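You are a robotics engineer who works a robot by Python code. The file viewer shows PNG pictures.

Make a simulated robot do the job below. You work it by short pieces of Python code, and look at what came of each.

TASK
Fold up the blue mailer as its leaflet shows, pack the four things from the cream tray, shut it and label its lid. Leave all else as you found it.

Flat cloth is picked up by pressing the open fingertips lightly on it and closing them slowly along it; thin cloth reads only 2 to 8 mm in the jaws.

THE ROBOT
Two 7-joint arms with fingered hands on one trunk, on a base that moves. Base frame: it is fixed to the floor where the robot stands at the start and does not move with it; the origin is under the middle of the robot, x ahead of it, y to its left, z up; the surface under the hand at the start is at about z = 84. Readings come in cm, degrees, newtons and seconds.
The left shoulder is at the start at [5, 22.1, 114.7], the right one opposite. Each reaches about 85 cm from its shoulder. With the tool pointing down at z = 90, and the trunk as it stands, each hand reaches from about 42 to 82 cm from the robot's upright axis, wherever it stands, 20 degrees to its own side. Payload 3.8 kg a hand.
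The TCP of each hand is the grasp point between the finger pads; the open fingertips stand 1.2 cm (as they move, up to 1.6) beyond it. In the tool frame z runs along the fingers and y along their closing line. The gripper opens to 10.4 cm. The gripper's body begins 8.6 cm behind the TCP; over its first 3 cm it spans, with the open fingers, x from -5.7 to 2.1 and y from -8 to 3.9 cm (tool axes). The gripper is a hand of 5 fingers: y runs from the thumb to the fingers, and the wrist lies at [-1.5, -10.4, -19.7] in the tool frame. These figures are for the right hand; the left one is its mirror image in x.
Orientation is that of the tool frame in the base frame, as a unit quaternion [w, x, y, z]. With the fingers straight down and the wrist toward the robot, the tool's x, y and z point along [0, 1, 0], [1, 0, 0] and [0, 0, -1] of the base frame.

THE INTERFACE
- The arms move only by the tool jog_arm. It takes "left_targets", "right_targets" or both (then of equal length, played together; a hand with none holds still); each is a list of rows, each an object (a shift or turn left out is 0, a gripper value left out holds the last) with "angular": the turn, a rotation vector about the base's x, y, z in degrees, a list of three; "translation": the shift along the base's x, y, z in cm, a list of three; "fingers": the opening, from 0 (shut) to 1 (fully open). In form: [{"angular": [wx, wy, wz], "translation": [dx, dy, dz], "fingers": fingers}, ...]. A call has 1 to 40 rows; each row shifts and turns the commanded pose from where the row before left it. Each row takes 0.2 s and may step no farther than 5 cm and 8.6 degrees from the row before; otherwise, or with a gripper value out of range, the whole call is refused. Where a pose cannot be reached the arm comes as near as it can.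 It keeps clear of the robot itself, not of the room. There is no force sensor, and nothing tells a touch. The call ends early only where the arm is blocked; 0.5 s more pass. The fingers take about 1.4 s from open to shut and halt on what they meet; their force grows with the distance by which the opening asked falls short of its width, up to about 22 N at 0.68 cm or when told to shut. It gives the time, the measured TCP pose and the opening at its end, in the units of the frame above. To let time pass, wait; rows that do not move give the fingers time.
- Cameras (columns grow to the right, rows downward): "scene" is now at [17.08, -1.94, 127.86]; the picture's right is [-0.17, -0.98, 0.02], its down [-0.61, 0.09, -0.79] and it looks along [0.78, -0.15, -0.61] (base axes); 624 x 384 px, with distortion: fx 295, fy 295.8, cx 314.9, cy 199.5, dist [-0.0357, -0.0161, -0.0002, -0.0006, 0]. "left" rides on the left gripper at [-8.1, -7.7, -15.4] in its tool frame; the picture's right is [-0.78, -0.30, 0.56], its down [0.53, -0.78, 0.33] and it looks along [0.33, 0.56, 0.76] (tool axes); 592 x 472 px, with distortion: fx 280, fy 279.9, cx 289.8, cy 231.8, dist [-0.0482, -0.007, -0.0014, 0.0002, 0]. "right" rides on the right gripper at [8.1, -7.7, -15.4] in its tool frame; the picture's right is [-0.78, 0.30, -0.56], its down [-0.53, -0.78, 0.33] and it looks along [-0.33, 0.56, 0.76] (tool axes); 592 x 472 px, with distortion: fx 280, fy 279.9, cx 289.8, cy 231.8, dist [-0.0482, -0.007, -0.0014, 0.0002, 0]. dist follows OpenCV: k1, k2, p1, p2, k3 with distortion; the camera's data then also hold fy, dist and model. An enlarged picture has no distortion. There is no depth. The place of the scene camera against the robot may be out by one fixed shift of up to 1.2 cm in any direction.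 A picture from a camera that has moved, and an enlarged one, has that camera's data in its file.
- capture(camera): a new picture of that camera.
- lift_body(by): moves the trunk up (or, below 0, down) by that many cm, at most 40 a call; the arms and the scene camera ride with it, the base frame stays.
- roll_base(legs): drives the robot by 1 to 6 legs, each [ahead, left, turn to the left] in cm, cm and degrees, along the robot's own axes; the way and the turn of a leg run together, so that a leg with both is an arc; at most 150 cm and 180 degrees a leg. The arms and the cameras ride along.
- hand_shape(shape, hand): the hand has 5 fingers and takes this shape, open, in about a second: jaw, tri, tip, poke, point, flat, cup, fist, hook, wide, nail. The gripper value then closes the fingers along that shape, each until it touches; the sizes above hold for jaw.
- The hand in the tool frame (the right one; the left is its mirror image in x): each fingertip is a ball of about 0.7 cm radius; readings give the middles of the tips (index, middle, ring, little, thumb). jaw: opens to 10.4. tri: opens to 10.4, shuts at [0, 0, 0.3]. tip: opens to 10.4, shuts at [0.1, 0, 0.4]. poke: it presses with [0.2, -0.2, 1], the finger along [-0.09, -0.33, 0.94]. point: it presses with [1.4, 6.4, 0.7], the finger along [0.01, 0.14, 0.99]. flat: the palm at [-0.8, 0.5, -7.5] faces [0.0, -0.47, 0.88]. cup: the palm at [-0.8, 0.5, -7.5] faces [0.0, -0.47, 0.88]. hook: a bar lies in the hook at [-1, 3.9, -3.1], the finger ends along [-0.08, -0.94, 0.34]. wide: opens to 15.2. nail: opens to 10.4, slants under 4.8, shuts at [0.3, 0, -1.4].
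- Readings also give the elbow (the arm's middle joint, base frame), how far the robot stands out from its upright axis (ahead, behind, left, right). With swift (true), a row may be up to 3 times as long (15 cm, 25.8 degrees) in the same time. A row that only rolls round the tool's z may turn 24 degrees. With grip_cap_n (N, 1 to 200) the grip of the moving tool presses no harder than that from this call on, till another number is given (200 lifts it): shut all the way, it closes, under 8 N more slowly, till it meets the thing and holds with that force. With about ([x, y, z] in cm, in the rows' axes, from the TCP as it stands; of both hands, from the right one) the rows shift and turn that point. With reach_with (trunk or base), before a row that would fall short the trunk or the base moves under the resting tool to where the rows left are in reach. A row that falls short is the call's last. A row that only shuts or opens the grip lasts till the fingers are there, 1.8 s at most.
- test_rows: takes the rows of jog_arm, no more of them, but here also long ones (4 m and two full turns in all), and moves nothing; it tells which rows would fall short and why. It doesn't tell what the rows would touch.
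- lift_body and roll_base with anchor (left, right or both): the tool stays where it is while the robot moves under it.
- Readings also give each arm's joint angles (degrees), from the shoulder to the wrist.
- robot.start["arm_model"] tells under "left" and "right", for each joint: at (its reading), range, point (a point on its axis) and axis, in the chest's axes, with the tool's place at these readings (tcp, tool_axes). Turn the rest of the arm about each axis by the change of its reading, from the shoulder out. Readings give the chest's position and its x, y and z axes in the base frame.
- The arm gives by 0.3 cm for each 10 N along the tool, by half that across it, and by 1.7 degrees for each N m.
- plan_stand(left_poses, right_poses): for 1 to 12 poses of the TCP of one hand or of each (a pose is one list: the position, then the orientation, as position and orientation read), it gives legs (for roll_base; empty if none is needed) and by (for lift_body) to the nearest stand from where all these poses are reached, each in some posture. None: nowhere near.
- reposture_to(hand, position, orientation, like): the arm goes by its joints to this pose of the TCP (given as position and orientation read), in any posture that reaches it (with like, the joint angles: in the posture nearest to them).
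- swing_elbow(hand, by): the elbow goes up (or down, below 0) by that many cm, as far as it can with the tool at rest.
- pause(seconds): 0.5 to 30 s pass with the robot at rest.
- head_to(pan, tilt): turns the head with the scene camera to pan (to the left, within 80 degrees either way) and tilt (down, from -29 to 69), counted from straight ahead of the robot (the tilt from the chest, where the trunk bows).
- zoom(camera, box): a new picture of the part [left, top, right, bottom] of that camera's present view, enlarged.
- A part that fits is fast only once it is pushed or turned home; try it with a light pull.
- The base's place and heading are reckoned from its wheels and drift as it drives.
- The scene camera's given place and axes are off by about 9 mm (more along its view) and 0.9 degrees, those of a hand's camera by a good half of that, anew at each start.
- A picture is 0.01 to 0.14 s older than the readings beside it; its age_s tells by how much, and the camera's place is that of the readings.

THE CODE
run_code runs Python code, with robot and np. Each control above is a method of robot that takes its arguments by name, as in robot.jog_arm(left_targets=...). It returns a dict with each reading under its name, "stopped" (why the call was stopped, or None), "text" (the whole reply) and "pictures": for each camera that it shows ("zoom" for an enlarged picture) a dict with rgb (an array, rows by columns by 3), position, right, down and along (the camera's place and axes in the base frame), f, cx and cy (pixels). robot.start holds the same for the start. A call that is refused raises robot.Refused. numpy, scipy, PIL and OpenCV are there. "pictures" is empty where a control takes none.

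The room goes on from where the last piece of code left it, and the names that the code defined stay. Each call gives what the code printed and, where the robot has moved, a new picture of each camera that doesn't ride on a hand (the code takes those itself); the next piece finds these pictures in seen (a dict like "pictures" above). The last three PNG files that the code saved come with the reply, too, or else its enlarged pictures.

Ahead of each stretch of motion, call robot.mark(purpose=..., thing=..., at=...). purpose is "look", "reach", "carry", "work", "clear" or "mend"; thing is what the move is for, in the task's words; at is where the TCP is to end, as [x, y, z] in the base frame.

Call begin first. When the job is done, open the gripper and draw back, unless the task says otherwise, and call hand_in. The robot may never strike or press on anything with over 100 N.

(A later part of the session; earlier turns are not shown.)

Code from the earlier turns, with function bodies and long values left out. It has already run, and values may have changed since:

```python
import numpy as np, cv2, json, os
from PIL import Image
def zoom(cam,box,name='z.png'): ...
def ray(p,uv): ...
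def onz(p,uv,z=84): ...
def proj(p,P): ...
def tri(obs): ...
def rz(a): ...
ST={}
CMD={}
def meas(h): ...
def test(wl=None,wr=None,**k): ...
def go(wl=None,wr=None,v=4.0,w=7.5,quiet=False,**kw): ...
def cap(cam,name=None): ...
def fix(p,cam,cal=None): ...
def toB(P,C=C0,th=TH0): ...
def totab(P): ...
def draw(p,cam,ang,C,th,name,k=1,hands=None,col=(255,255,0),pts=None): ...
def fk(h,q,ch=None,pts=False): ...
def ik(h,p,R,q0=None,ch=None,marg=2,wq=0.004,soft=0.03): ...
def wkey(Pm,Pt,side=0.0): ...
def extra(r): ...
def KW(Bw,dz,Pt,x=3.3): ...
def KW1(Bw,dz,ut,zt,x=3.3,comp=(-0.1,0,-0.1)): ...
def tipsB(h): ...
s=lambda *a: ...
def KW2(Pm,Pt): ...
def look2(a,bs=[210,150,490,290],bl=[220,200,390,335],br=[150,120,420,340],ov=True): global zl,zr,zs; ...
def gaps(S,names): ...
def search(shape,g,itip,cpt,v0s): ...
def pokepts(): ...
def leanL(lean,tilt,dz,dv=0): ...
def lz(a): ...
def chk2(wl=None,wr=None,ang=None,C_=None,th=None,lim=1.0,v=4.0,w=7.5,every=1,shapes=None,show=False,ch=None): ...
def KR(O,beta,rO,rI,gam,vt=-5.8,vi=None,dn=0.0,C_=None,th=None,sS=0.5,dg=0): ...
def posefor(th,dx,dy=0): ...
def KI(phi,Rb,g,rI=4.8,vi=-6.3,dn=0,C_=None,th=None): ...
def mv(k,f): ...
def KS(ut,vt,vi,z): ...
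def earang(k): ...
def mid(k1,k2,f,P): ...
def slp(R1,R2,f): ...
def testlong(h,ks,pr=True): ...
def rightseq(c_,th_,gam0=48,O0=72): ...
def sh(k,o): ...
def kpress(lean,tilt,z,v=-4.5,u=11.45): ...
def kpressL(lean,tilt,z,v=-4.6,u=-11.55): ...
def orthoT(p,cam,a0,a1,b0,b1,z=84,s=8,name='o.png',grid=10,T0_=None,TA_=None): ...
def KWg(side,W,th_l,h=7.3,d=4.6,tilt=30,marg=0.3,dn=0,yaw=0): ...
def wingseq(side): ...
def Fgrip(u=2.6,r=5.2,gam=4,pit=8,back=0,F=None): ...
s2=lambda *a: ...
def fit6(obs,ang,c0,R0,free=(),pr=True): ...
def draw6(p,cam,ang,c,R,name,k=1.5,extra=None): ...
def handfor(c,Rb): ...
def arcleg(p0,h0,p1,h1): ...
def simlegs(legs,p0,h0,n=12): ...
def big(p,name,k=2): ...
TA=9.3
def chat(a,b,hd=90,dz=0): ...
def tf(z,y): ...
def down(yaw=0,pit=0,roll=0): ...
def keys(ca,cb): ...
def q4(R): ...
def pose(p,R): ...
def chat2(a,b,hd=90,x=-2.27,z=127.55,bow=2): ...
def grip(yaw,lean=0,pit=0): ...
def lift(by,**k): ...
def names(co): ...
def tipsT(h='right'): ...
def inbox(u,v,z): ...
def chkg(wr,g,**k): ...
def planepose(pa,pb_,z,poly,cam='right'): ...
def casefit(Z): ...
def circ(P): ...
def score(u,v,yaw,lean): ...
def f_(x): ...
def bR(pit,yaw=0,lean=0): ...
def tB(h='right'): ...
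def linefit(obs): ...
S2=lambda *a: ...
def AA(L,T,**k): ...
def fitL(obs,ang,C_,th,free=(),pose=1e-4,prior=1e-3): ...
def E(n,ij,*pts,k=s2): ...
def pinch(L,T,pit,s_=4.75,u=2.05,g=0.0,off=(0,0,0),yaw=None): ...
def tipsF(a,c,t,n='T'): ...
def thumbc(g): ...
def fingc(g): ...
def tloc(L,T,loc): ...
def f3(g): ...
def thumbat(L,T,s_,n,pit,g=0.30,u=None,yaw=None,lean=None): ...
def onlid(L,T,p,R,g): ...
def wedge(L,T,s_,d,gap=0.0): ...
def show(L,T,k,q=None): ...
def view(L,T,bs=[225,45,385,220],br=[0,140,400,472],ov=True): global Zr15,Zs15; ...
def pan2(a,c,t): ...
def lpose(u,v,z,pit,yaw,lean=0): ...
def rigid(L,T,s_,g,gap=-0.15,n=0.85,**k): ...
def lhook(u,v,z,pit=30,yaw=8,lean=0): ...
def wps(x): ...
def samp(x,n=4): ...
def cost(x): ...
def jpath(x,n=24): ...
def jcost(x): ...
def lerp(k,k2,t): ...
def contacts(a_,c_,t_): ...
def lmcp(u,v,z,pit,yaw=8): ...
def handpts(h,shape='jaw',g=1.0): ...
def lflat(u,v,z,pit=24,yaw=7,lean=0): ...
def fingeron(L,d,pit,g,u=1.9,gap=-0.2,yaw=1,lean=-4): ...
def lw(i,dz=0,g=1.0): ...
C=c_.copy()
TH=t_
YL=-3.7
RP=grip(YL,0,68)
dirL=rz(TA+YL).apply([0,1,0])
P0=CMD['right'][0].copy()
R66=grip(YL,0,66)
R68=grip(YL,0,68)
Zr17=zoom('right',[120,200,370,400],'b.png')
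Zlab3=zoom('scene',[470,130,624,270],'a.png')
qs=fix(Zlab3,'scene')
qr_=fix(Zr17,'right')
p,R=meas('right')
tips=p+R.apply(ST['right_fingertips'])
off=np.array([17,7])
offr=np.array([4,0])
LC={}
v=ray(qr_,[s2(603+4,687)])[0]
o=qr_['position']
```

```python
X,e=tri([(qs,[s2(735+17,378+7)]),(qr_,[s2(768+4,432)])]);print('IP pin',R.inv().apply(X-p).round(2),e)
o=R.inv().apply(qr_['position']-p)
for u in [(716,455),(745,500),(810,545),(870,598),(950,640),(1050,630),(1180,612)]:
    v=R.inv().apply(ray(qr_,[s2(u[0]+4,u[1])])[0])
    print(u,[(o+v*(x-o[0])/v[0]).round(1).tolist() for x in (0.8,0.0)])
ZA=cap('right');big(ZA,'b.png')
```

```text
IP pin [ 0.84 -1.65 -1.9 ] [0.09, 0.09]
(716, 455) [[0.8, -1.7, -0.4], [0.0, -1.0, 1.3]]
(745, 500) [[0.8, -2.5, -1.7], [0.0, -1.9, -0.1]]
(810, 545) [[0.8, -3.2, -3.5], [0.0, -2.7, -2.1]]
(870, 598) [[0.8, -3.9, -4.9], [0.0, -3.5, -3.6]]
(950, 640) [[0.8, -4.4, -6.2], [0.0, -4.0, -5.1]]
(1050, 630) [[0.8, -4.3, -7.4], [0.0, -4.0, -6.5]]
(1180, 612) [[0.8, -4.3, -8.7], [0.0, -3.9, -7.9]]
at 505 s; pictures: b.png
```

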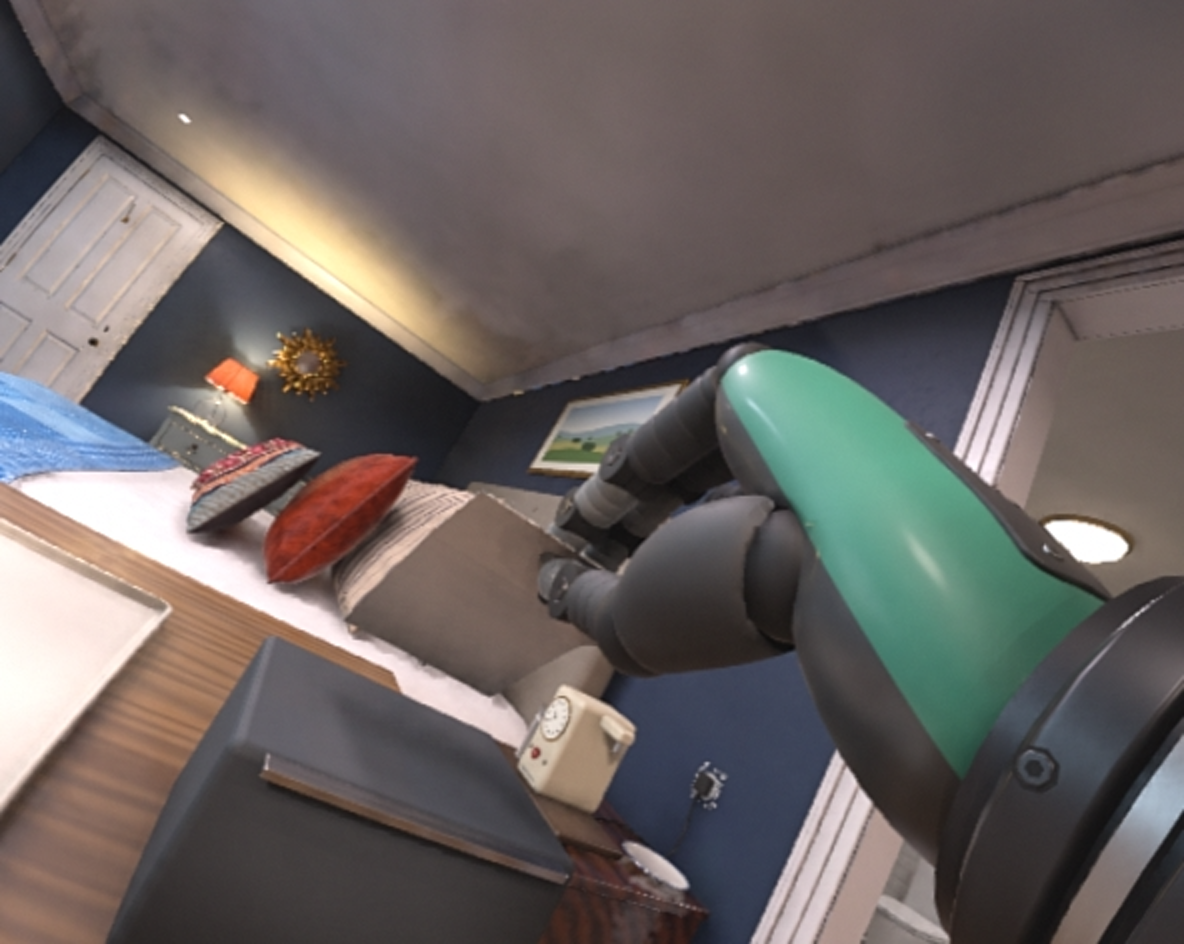

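```python
UL=1.98;XO=0.22   # label centre line sits at tool x=+0.22 (to the left)
def lpin(v,z,pit,yaw=0,u=UL,g=0.0): R=bR(pit,yaw,0);return (inbox(u+XO,v,z+0.25),R,g)
KV=lpin(-2.7,15.3,68)
kmid=((CMD['right'][0]+KV[0])/2+[0,0,0.6],grip(-3,0,68),0.0)
wr=[kmid,KV,lpin(-3.5,12,64),lpin(-4.6,8.9,60),lpin(-8,9.6,60,g=0.1)]
chk2(None,wr,AA(92,80),lim=3.5,every=2)
rt=test(None,wr)
```

```text
12 right [97.7  2.4 96.2]  F:2.1(thumb4) L:2.4(thumb6) T:2.5(thumb5)
14 right [98.3 -2.1 93.8] [ 77.  15. -98.  86. -30. -80. 106.] board:2.4(cam) F:-0.2(thumb9) L:0.9(thumb9) T:0.9(thumb9)
15 rows: every row is in reach
right fingertips at the last pose, as now bent (base frame): [[97.7, -1.5, 94.0], [99.3, -1.3, 94.0], [101.0, -1.8, 93.9], [102.7, -2.4, 94.6], [98.3, -2.1, 93.2]]
at 505 s; pictures: scene
```

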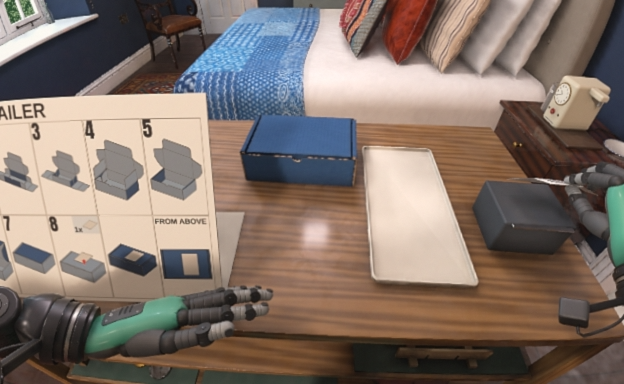

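```python
robot.mark(purpose='carry',thing='label',at=[float(x) for x in KV[0]])
r=go(None,[(*kmid,6),(*KV,8)])
Zr18=zoom('right',[90,190,370,414],'b.png');big(Zr18,'b.png')
Zs18=zoom('scene',[230,85,380,200],'a.png');big(Zs18,'a.png')
p,R=meas('right');tips=p+R.apply(ST['right_fingertips']);qs=fix(Zs18,'scene');qr_=fix(Zr18,'right')
print((proj(qs,tips)*2).round(0).tolist(),(proj(qr_,tips)*2).round(0).tolist())
print('pred',(proj(qs,p+R.apply([[4,-2.75,9.7],[-3.55,-2.9,10.2],[4.03,0,-1]]))*2).round(0).tolist())
```

```text
left [ 95.93 -42.25  88.28] err [ 0.14 -0.1   0.03] rot err [ 0.  -0.1 -0.1] w 0.01 J [102.7, 101.7, -130.0, 139.7, -42.0, 32.0, 130.3] elb [61.51, -72.05, 112.5]
right [97.74  3.28 99.67] err [0.13 0.07 0.12] rot err [-0.   0.  -0.4] w 0.0 J [82.4, 11.6, -98.5, 76.4, -32.7, -75.5, 109.9] elb [131.78, -28.2, 106.4]
t 508.6 chest [112.21, -64.32, 115.18] base [112.43, -65.19, 99.1] stopped None
[[644.0, 133.0], [704.0, 138.0], [756.0, 156.0], [811.0, 154.0], [667.0, 170.0]] [[800.0, 327.0], [882.0, 383.0], [964.0, 443.0], [1078.0, 466.0], [823.0, 400.0]]
pred [[576.0, 209.0], [792.0, 223.0], [527.0, 147.0]]
at 509 s; pictures: scene, b.png, a.png
```

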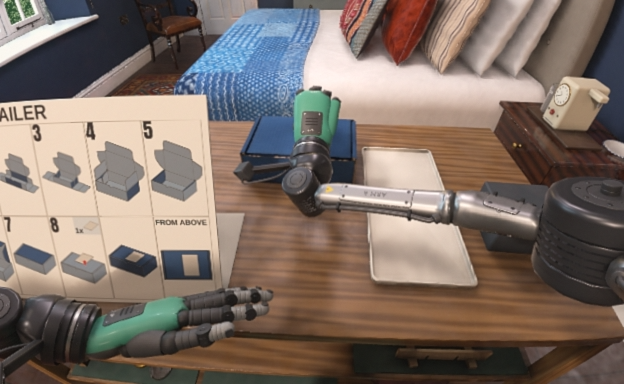

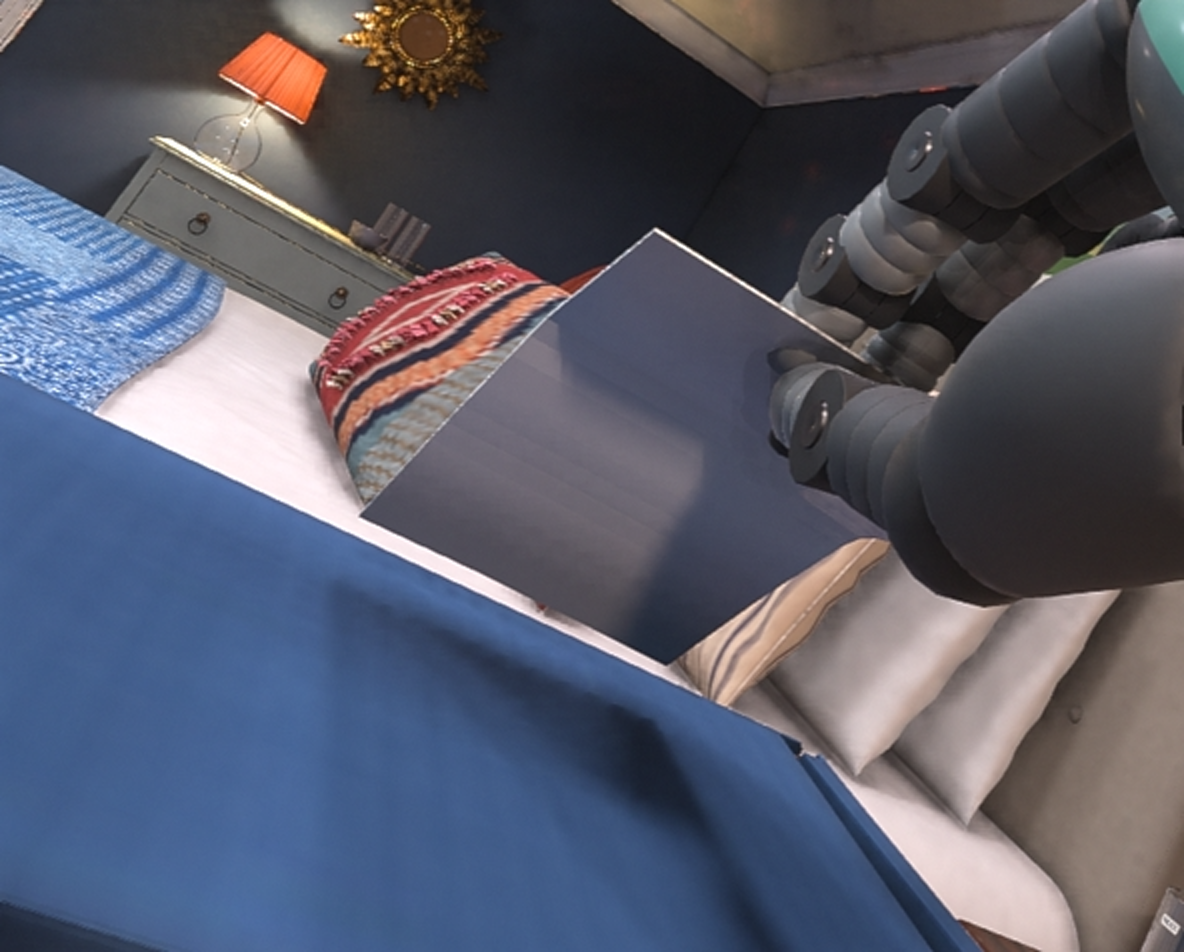

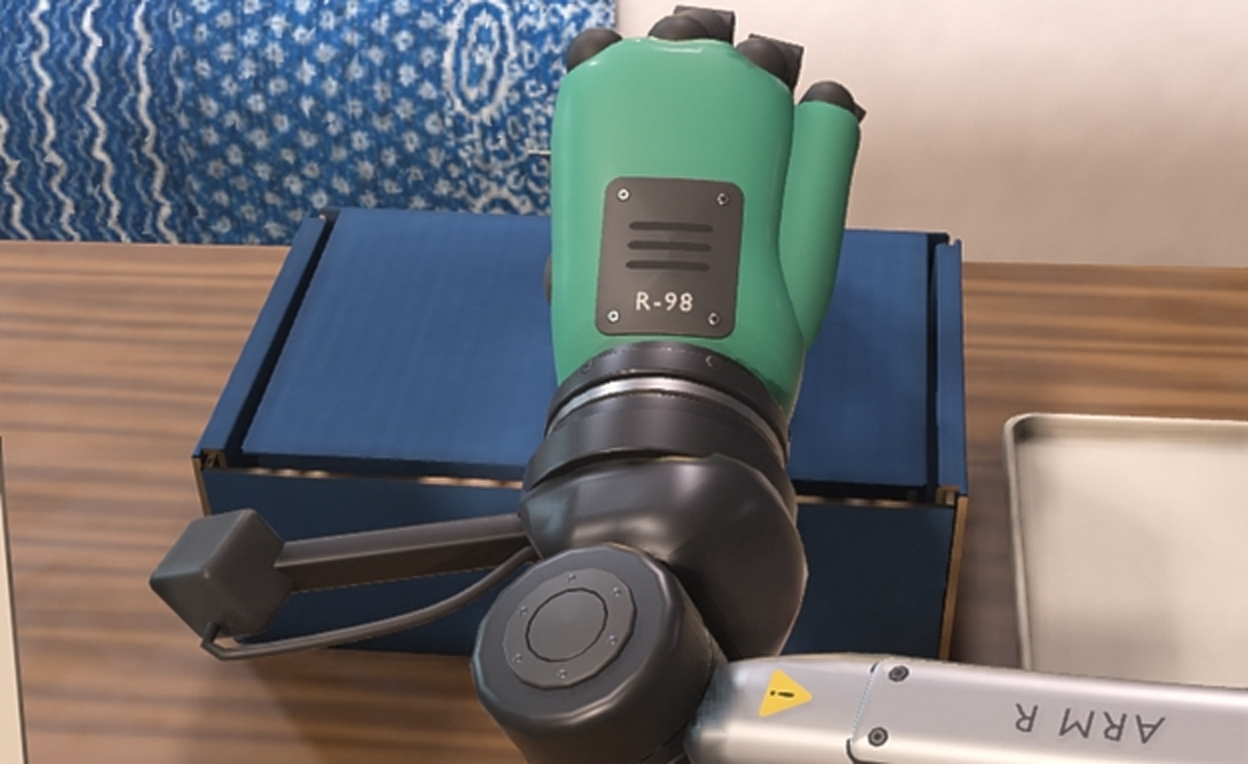

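```python
Lv=cap('left');big(Lv,'c.png')
P_=p+R.apply([[4,-2.75,9.7],[-3.55,-2.9,10.2],[4.03,0,-1]])
print(proj(fix(Lv,'left'),P_).round(0),totab(Lv['position']),(proj(qr_,P_)*2).round(0).tolist())
draw(Zr18,'right',AA(92,80),C,TH,'b.png',k=2);draw(Zs18,'scene',AA(92,80),C,TH,'a.png',k=2)
```

```text
[[ 15. 119.]
 [ 61. 109.]
 [ 13.  75.]] [[ 48.49 -74.26  18.42]] [[383.0, 487.0], [676.0, 643.0], [658.0, 220.0]]
at 509 s; pictures: c.png, b.png, a.png
```

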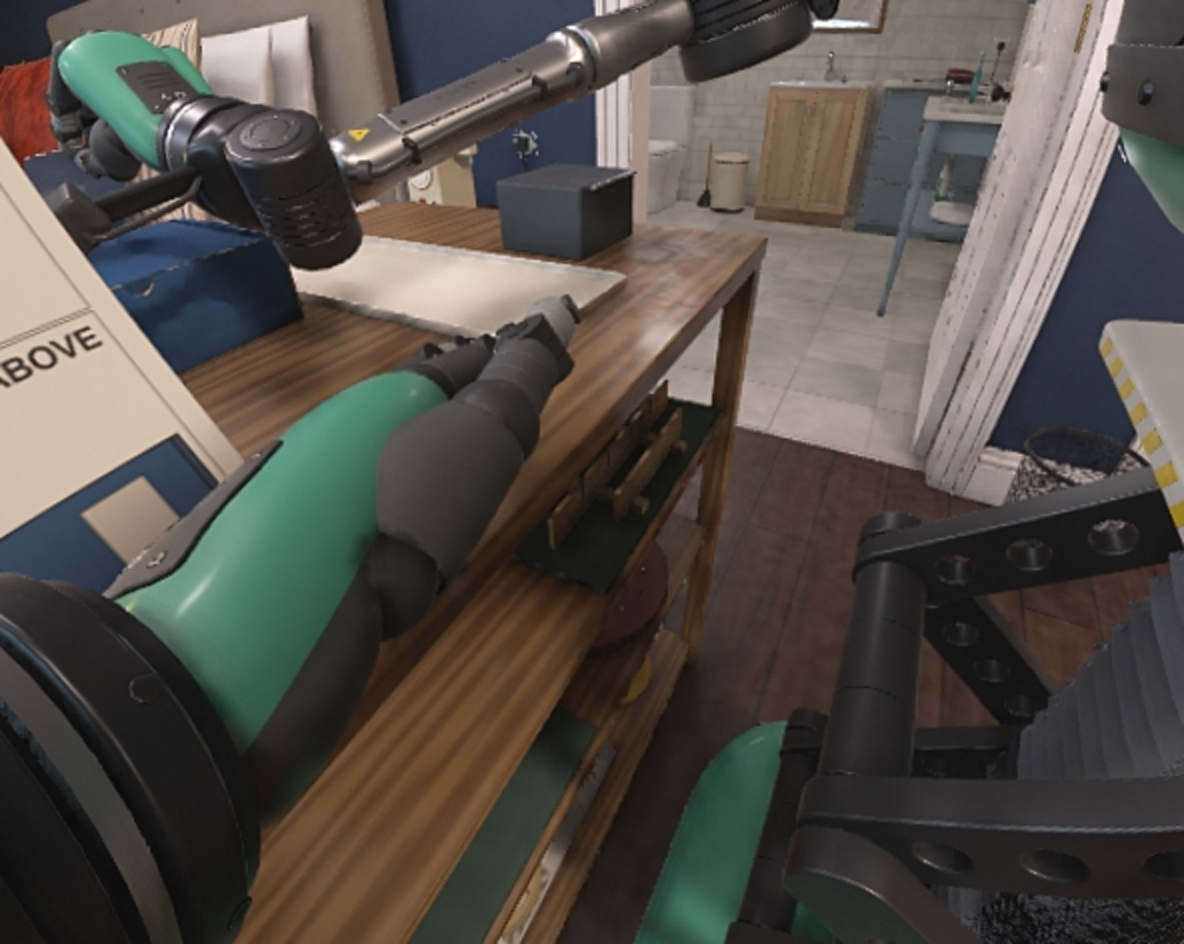

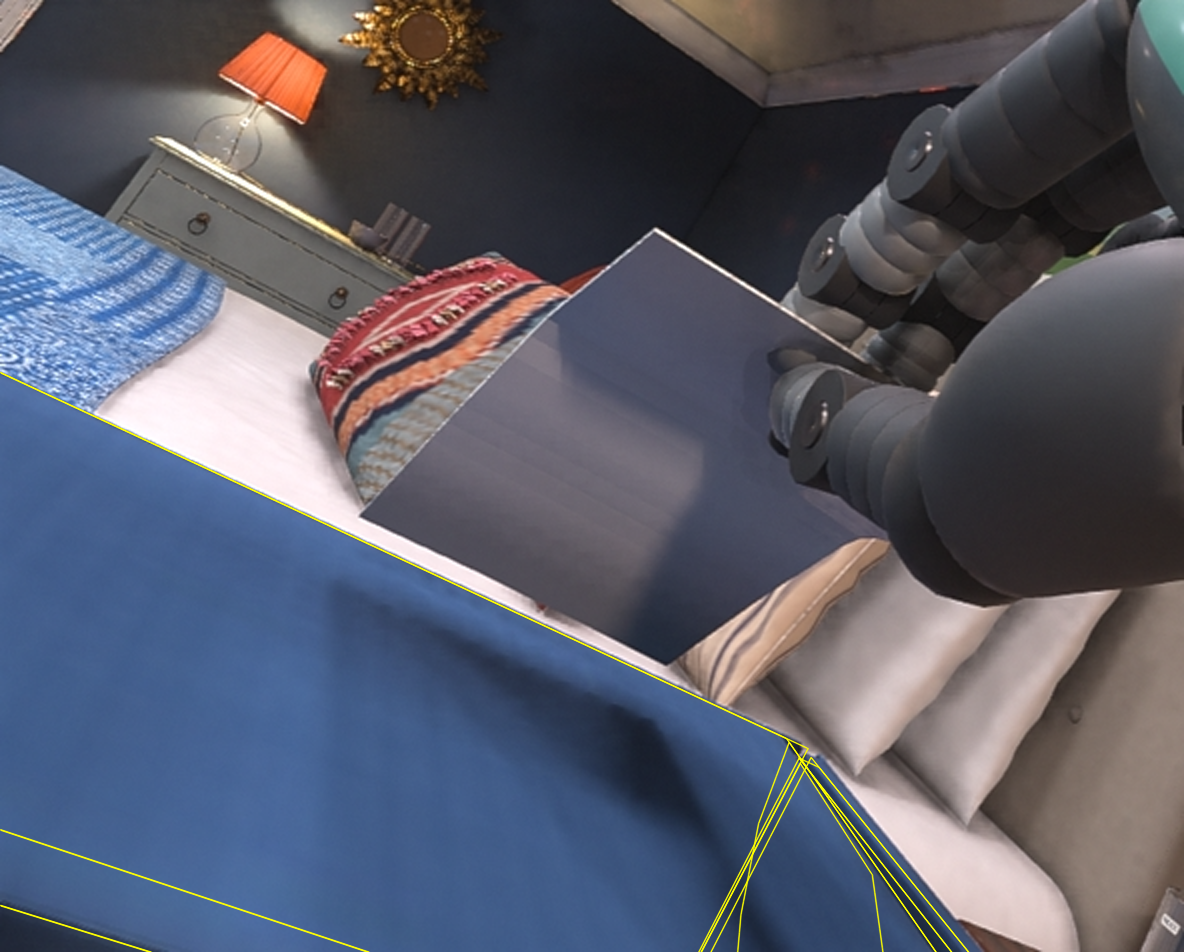

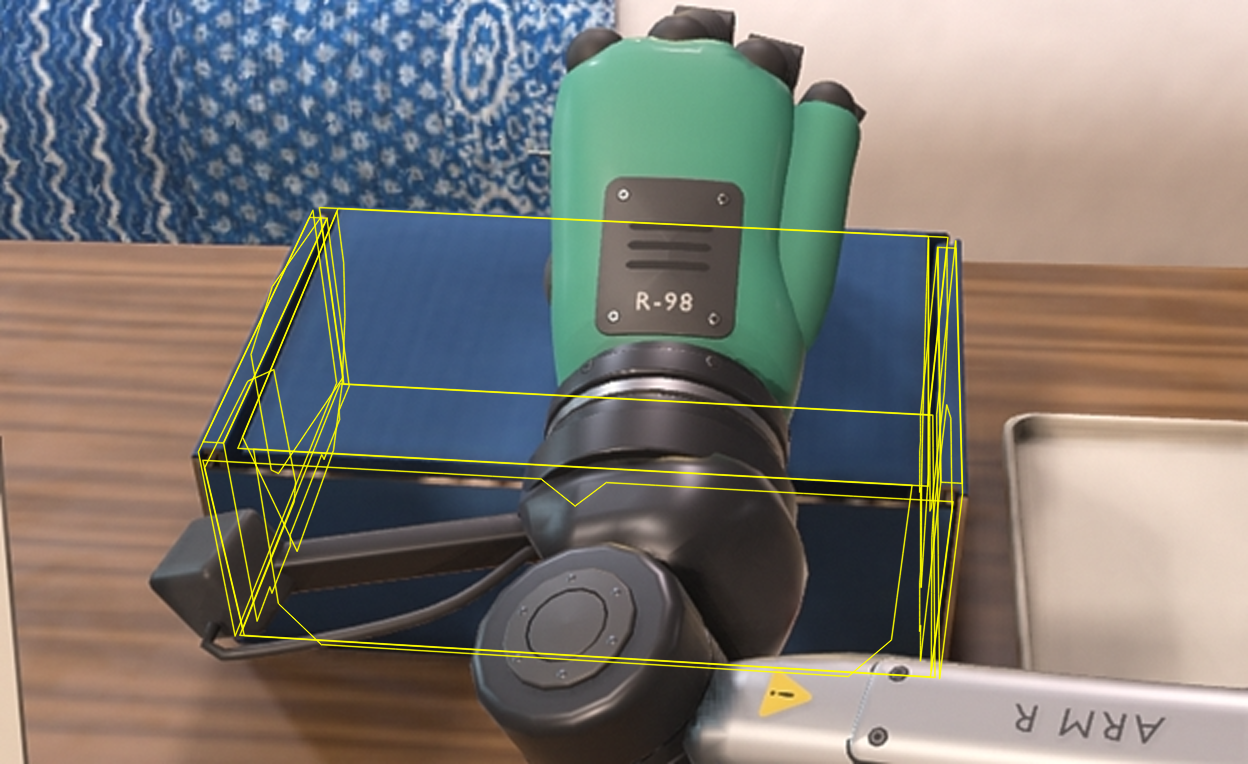

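```python
o=qr_['position'];NLp=p+R.apply([4.03,-0.1,-1.0])
vFL=ray(qr_,[s2(360+4,516)])[0];vFR=ray(qr_,[s2(669+4,665)])[0]
from scipy.optimize import brentq
for ch_ in (11.0,11.3,11.55):
    t=brentq(lambda t:np.linalg.norm(o+t*vFL-NLp)-ch_,20,32);FLp=o+t*vFL
    t2=brentq(lambda t:np.linalg.norm(o+t*vFR-FLp)-7.62,t,t+6);FRp=o+t2*vFR
    print(ch_,'FL',toB(FLp,C,TH).round(2),R.inv().apply(FLp-p).round(2),'FR',toB(FRp,C,TH).round(2),R.inv().apply(FRp-p).round(2))
print('NL',toB(NLp,C,TH).round(2),'tcp',toB(p,C,TH).round(2))
q=np.array(ST['right_joint angles']);out=fk('right',q,None,True);W_=out[2][5];print('wrist',totab(W_).round(1))
q2=q.copy();q2[5]+=5;ax=(fk('right',q2)[1]*out[1].inv()).as_rotvec();ax/=np.linalg.norm(ax);print('j6 axis',rz(-TA).apply(ax).round(2))
for k_ in (-8,-6,-4,0,4,6,8): print(k_,(proj(fix(Lv,'left'),W_+k_*ax)[0]*2).round(0),(proj(qs,W_+k_*ax)[0]*2).round(0))
for k_ in [lpin(-4.6,8.9,60),lpin(-4.6,8.9,56)]:
    qq,_,_=ik('right',*k_[:2]);o2=fk('right',qq,None,True);q2=qq.copy();q2[5]+=5;ax2=(fk('right',q2)[1]*o2[1].inv()).as_rotvec();ax2/=np.linalg.norm(ax2);print(totab(o2[2][5]).round(1),rz(-TA).apply(ax2).round(2),totab(o2[2][3]).round(1))
```

```text
11.0 FL [[-1.7   4.89  8.69]] [ 4.08 -3.43  9.49] FR [[5.92 5.25 8.56]] [-3.53 -3.38  9.92]
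11.3 FL [[-1.65  5.22  8.62]] [ 4.03 -3.37  9.82] FR [[5.97 5.38 8.53]] [-3.58 -3.36 10.04]
11.55 FL [[-1.61  5.49  8.56]] [ 3.99 -3.32 10.09] FR [[6.01 5.47 8.51]] [-3.63 -3.35 10.14]
NL [[-1.7  -3.58 15.7 ]] tcp [[ 2.33 -2.64 15.42]]
wrist [[ 69.3 -45.7  13.3]]
j6 axis [-0.35 -0.23  0.91]
-8 [353. 297.] [751. 885.]
-6 [342. 273.] [724. 846.]
-4 [331. 248.] [696. 806.]
0 [304. 188.] [632. 715.]
4 [271. 115.] [559. 610.]
6 [252.  72.] [518. 552.]
8 [232.  24.] [473. 488.]
[[ 69.3 -47.6  10. ]] [-0.34 -0.1   0.94] [[ 97.5 -61.1  20.2]]
[[ 69.3 -47.5  11.5]] [-0.28 -0.04  0.96] [[ 97.9 -61.   20.7]]
at 509 s; pictures: none, as the robot has not moved
```

```python
U2_=UL-0.3
KL_=[lpin(-2.35,15.0,68,0.3,U2_),lpin(-2.42,14.3,68,0.3,U2_),lpin(-3.62,12.45,64,0.3,U2_),lpin(-4.33,10.5,61,0.3,U2_)]
robot.mark(purpose='carry',thing='label onto the lid',at=[float(x) for x in lpin(-4.55,8.95,59,0.3,U2_)[0]])
r=go(None,[(*KL_[0],2),(*KL_[1],2),(*KL_[2],4),(*KL_[3],4)])
Zr18=zoom('right',[90,190,370,414],'b.png');big(Zr18,'b.png')
Zs18=zoom('scene',[230,85,380,200],'a.png');big(Zs18,'a.png')
TGT=np.array([inbox(u,v,0.25+7.76-(7.7-v)*0.035) for u,v in [(-1.83,5.87),(5.79,5.87),(5.79,-5.87),(-1.83,-5.87)]])
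def showt(Z,cam,name,k=2):
    im=cv2.resize(np.ascontiguousarray(Z['rgb']),None,fx=k,fy=k,interpolation=cv2.INTER_CUBIC);uv=(proj(fix(Z,cam),TGT)+0.5)*k-0.5
    cv2.polylines(im,[np.round(uv).astype(np.int32)],True,(255,255,0),1,cv2.LINE_AA);Image.fromarray(im).save(name)
showt(Zr18,'right','b.png');showt(Zs18,'scene','a.png');print(toB(meas('right')[0],C,TH).round(2))
```

```text
left [ 95.89 -42.25  88.25] err [ 0.1 -0.1 -0. ] rot err [ 0.  -0.1 -0.1] w 0.01 J [102.7, 101.4, -130.3, 139.5, -41.8, 31.8, 129.9] elb [61.72, -71.83, 112.52]
right [97.41  1.56 94.68] err [-0.1   0.01 -0.07] rot err [ 0.2 -0.1  0. ] w 0.0 J [79.2, 11.7, -98.7, 77.7, -29.1, -74.9, 108.6] elb [131.91, -29.35, 104.61]
t 511.4 chest [112.31, -64.22, 115.24] base [112.43, -65.19, 99.1] stopped None
[[ 1.8  -4.31 10.43]]
at 511 s; pictures: scene, b.png, a.png
```

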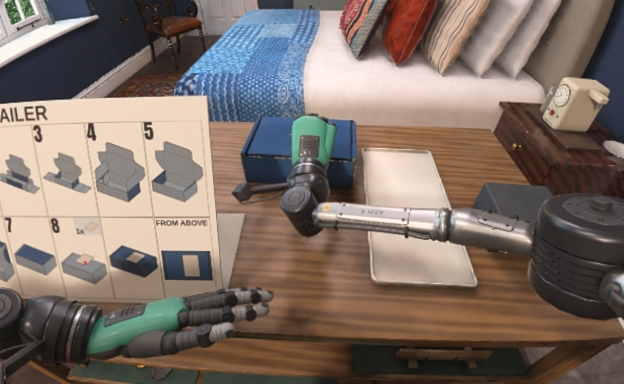

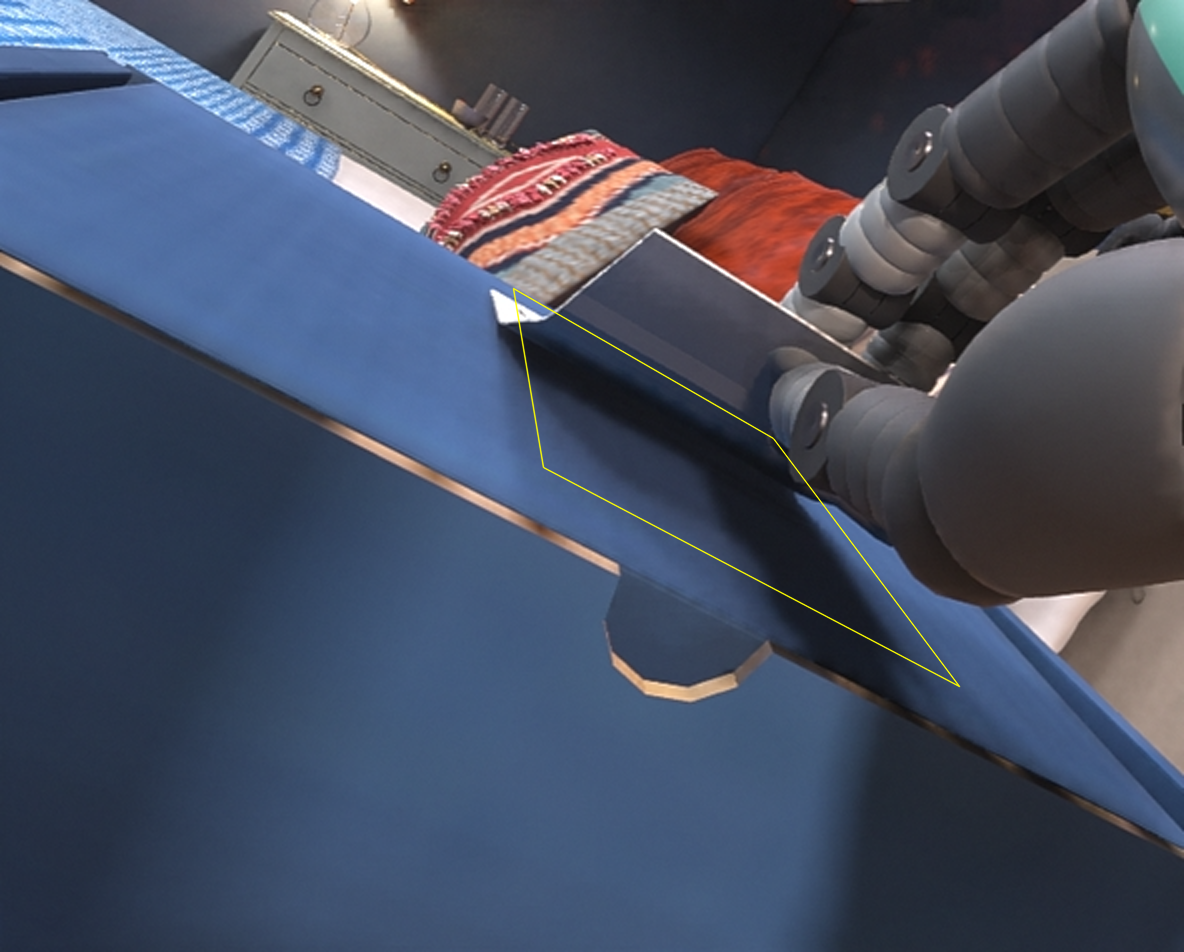

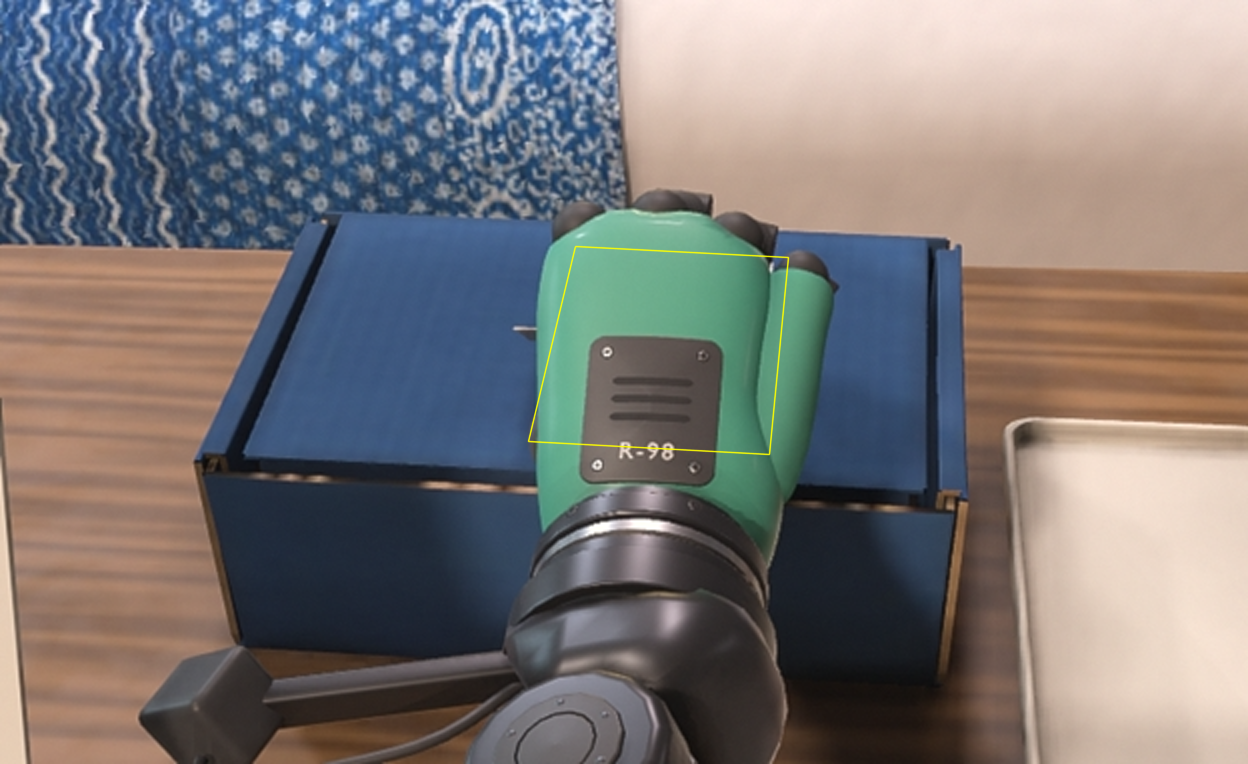

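```python
k4=lpin(-4.55,8.95,59,0.3,U2_)
r=go(None,[(*k4,4)]);print(toB(meas('right')[0],C,TH).round(2))
Zr18=zoom('right',[90,190,370,414],'c.png');showt(Zr18,'right','c.png')
k5=(k4[0]+k4[1].apply([0,0.95,0]),k4[1],0.10)
k6=(k5[0]+inbox(0,-1.6,0.15)-inbox(0,0,0),k4[1],0.11)
k7=(k5[0]+inbox(0,-2.8,0.6)-inbox(0,0,0),bR(57,0.3,0),0.11)
robot.mark(purpose='clear',thing='label',at=[float(x) for x in k7[0]])
r=go(None,[(*k5,4),(None,None,None,1)])
Zr18=zoom('right',[90,190,370,414],'b.png');showt(Zr18,'right','b.png');print(np.array(ST['right_fingertips']).round(2));print(tB().round(2))
```

```text
left [ 95.91 -42.29  88.28] err [ 0.12 -0.14  0.03] rot err [ 0.  -0.1 -0.1] w 0.01 J [102.7, 101.5, -130.3, 139.5, -41.8, 31.8, 129.9] elb [61.9, -72.06, 112.38]
right [97.37  1.2  93.3 ] err [-0.17 -0.13  0.1 ] rot err [0.4 0.  0. ] w 0.0 J [78.0, 11.6, -98.5, 77.3, -28.7, -74.3, 108.6] elb [131.96, -29.39, 104.14]
t 512.6 chest [112.33, -64.27, 115.24] base [112.43, -65.19, 99.1] stopped None
[[ 1.72 -4.66  9.05]]
left [ 95.89 -42.26  88.27] err [ 0.1  -0.11  0.02] rot err [ 0.  -0.1 -0.1] w 0.01 J [102.7, 101.5, -130.3, 139.5, -41.8, 31.8, 129.9] elb [61.9, -72.06, 112.38]
right [97.43  1.69 93.99] err [-0.05 -0.13 -0.02] rot err [ 0.2 -0.1  0.1] w 1.77 J [78.5, 11.8, -97.8, 77.2, -28.2, -73.6, 108.0] elb [131.72, -29.1, 104.47]
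t 514.8 chest [112.31, -64.22, 115.24] base [112.42, -65.19, 99.1] stopped None
[[ 0.57  1.38  0.37]
 [-1.15  1.53  0.39]
 [-2.71  1.5  -0.08]
 [-4.27  1.66 -1.2 ]
 [ 0.17 -1.7   0.31]]
[[ 1.26 -3.16 10.73]
 [ 2.98 -3.06 10.86]
 [ 4.54 -3.46 11.07]
 [ 6.1  -4.33 11.79]
 [ 1.67 -4.79  8.12]]
at 515 s; pictures: scene, c.png, b.png
```

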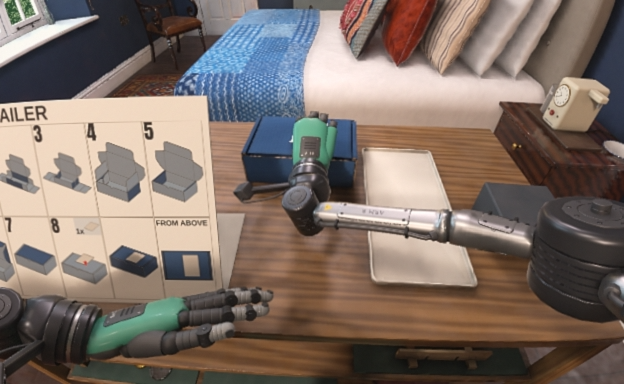

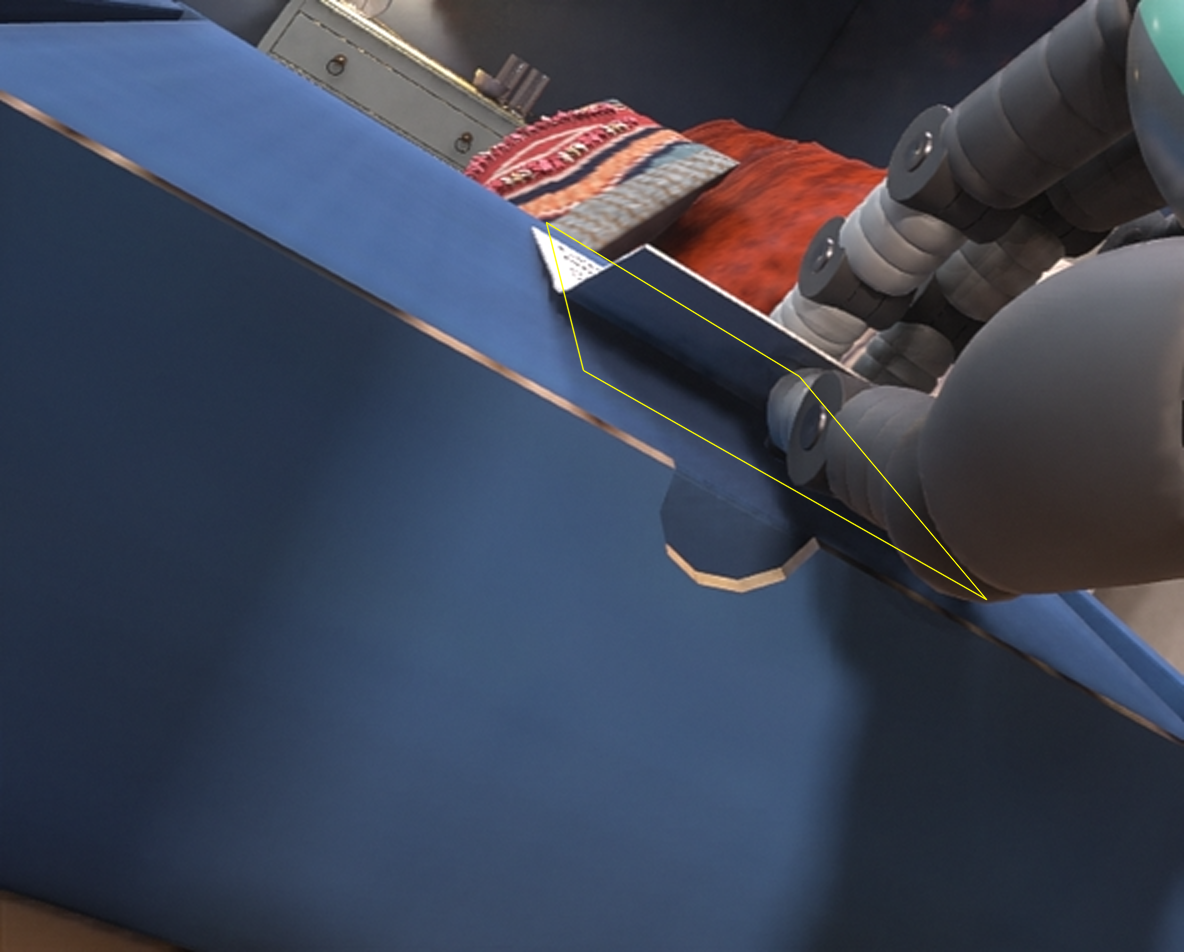

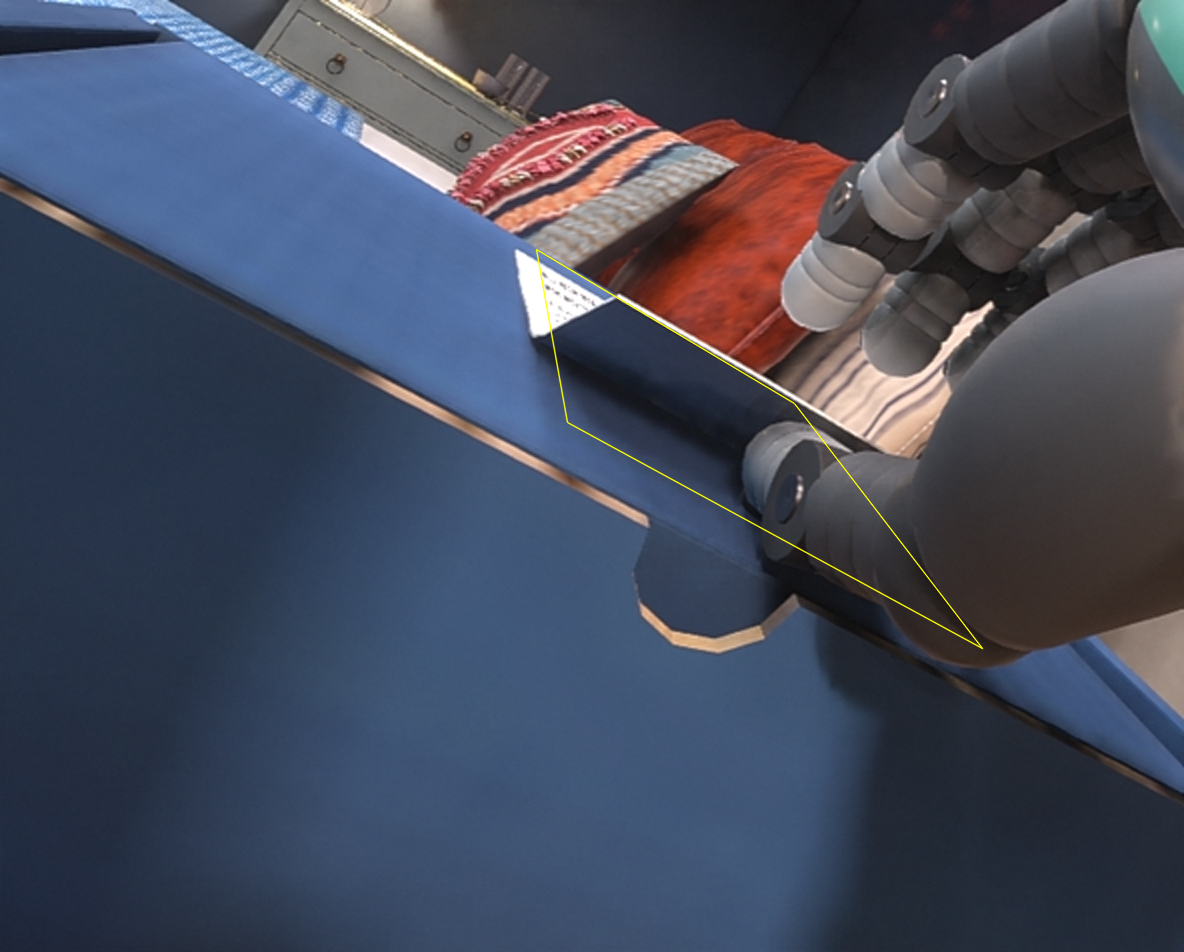

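```python
dB=lambda u,v,z:inbox(u,v,z)-inbox(0,0,0)
k6=(k5[0]+dB(0,-0.6,0.3),k4[1],0.10)
k7=(k5[0]+dB(0,-2.6,0.5),bR(58,0.3,0),0.10)
k8=(k5[0]+dB(0.3,-3.4,2.0),bR(54,1.5,0),0.10)
chk2(None,[k6,k7,k8],AA(92,80),lim=2.5)
r=go(None,[(*k6,2),(*k7,4),(*k8,2)])
Zr18=zoom('right',[90,190,370,414],'b.png');showt(Zr18,'right','b.png')
Zs18=zoom('scene',[230,85,380,200],'a.png');showt(Zs18,'scene','a.png');print(tB().round(2))
```

```text
0 right [97.5  1.2 94.3]  F:0.3(thumb5) L:0.4(thumb7) T:0.5(thumb6)
1 right [97.8 -0.8 94.5]  F:0.5(thumb7) L:0.8(thumb9) T:0.9(thumb9)
2 right [98.2 -1.5 96. ] [ 81.  17. -95.  90. -21. -77. 101.] board:1.5(cam) F:2.1(thumb9)
left [ 95.9  -42.22  88.27] err [ 0.11 -0.07  0.02] rot err [ 0.  -0.1 -0.1] w 0.01 J [102.7, 101.6, -130.1, 139.6, -41.9, 31.9, 130.2] elb [61.48, -72.11, 112.37]
right [98.16 -1.55 95.96] err [-0.02 -0.03 -0.05] rot err [-0.1 -0.2 -0.4] w 1.82 J [80.7, 17.0, -95.3, 90.4, -20.3, -77.2, 100.4] elb [134.74, -28.77, 105.72]
t 517.9 chest [112.22, -64.23, 115.26] base [112.43, -65.19, 99.1] stopped None
[[ 1.58 -6.39 12.6 ]
 [ 3.29 -6.25 12.72]
 [ 4.86 -6.62 12.98]
 [ 6.43 -7.4  13.77]
 [ 2.12 -8.34 10.15]]
at 518 s; pictures: scene, b.png, a.png
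```

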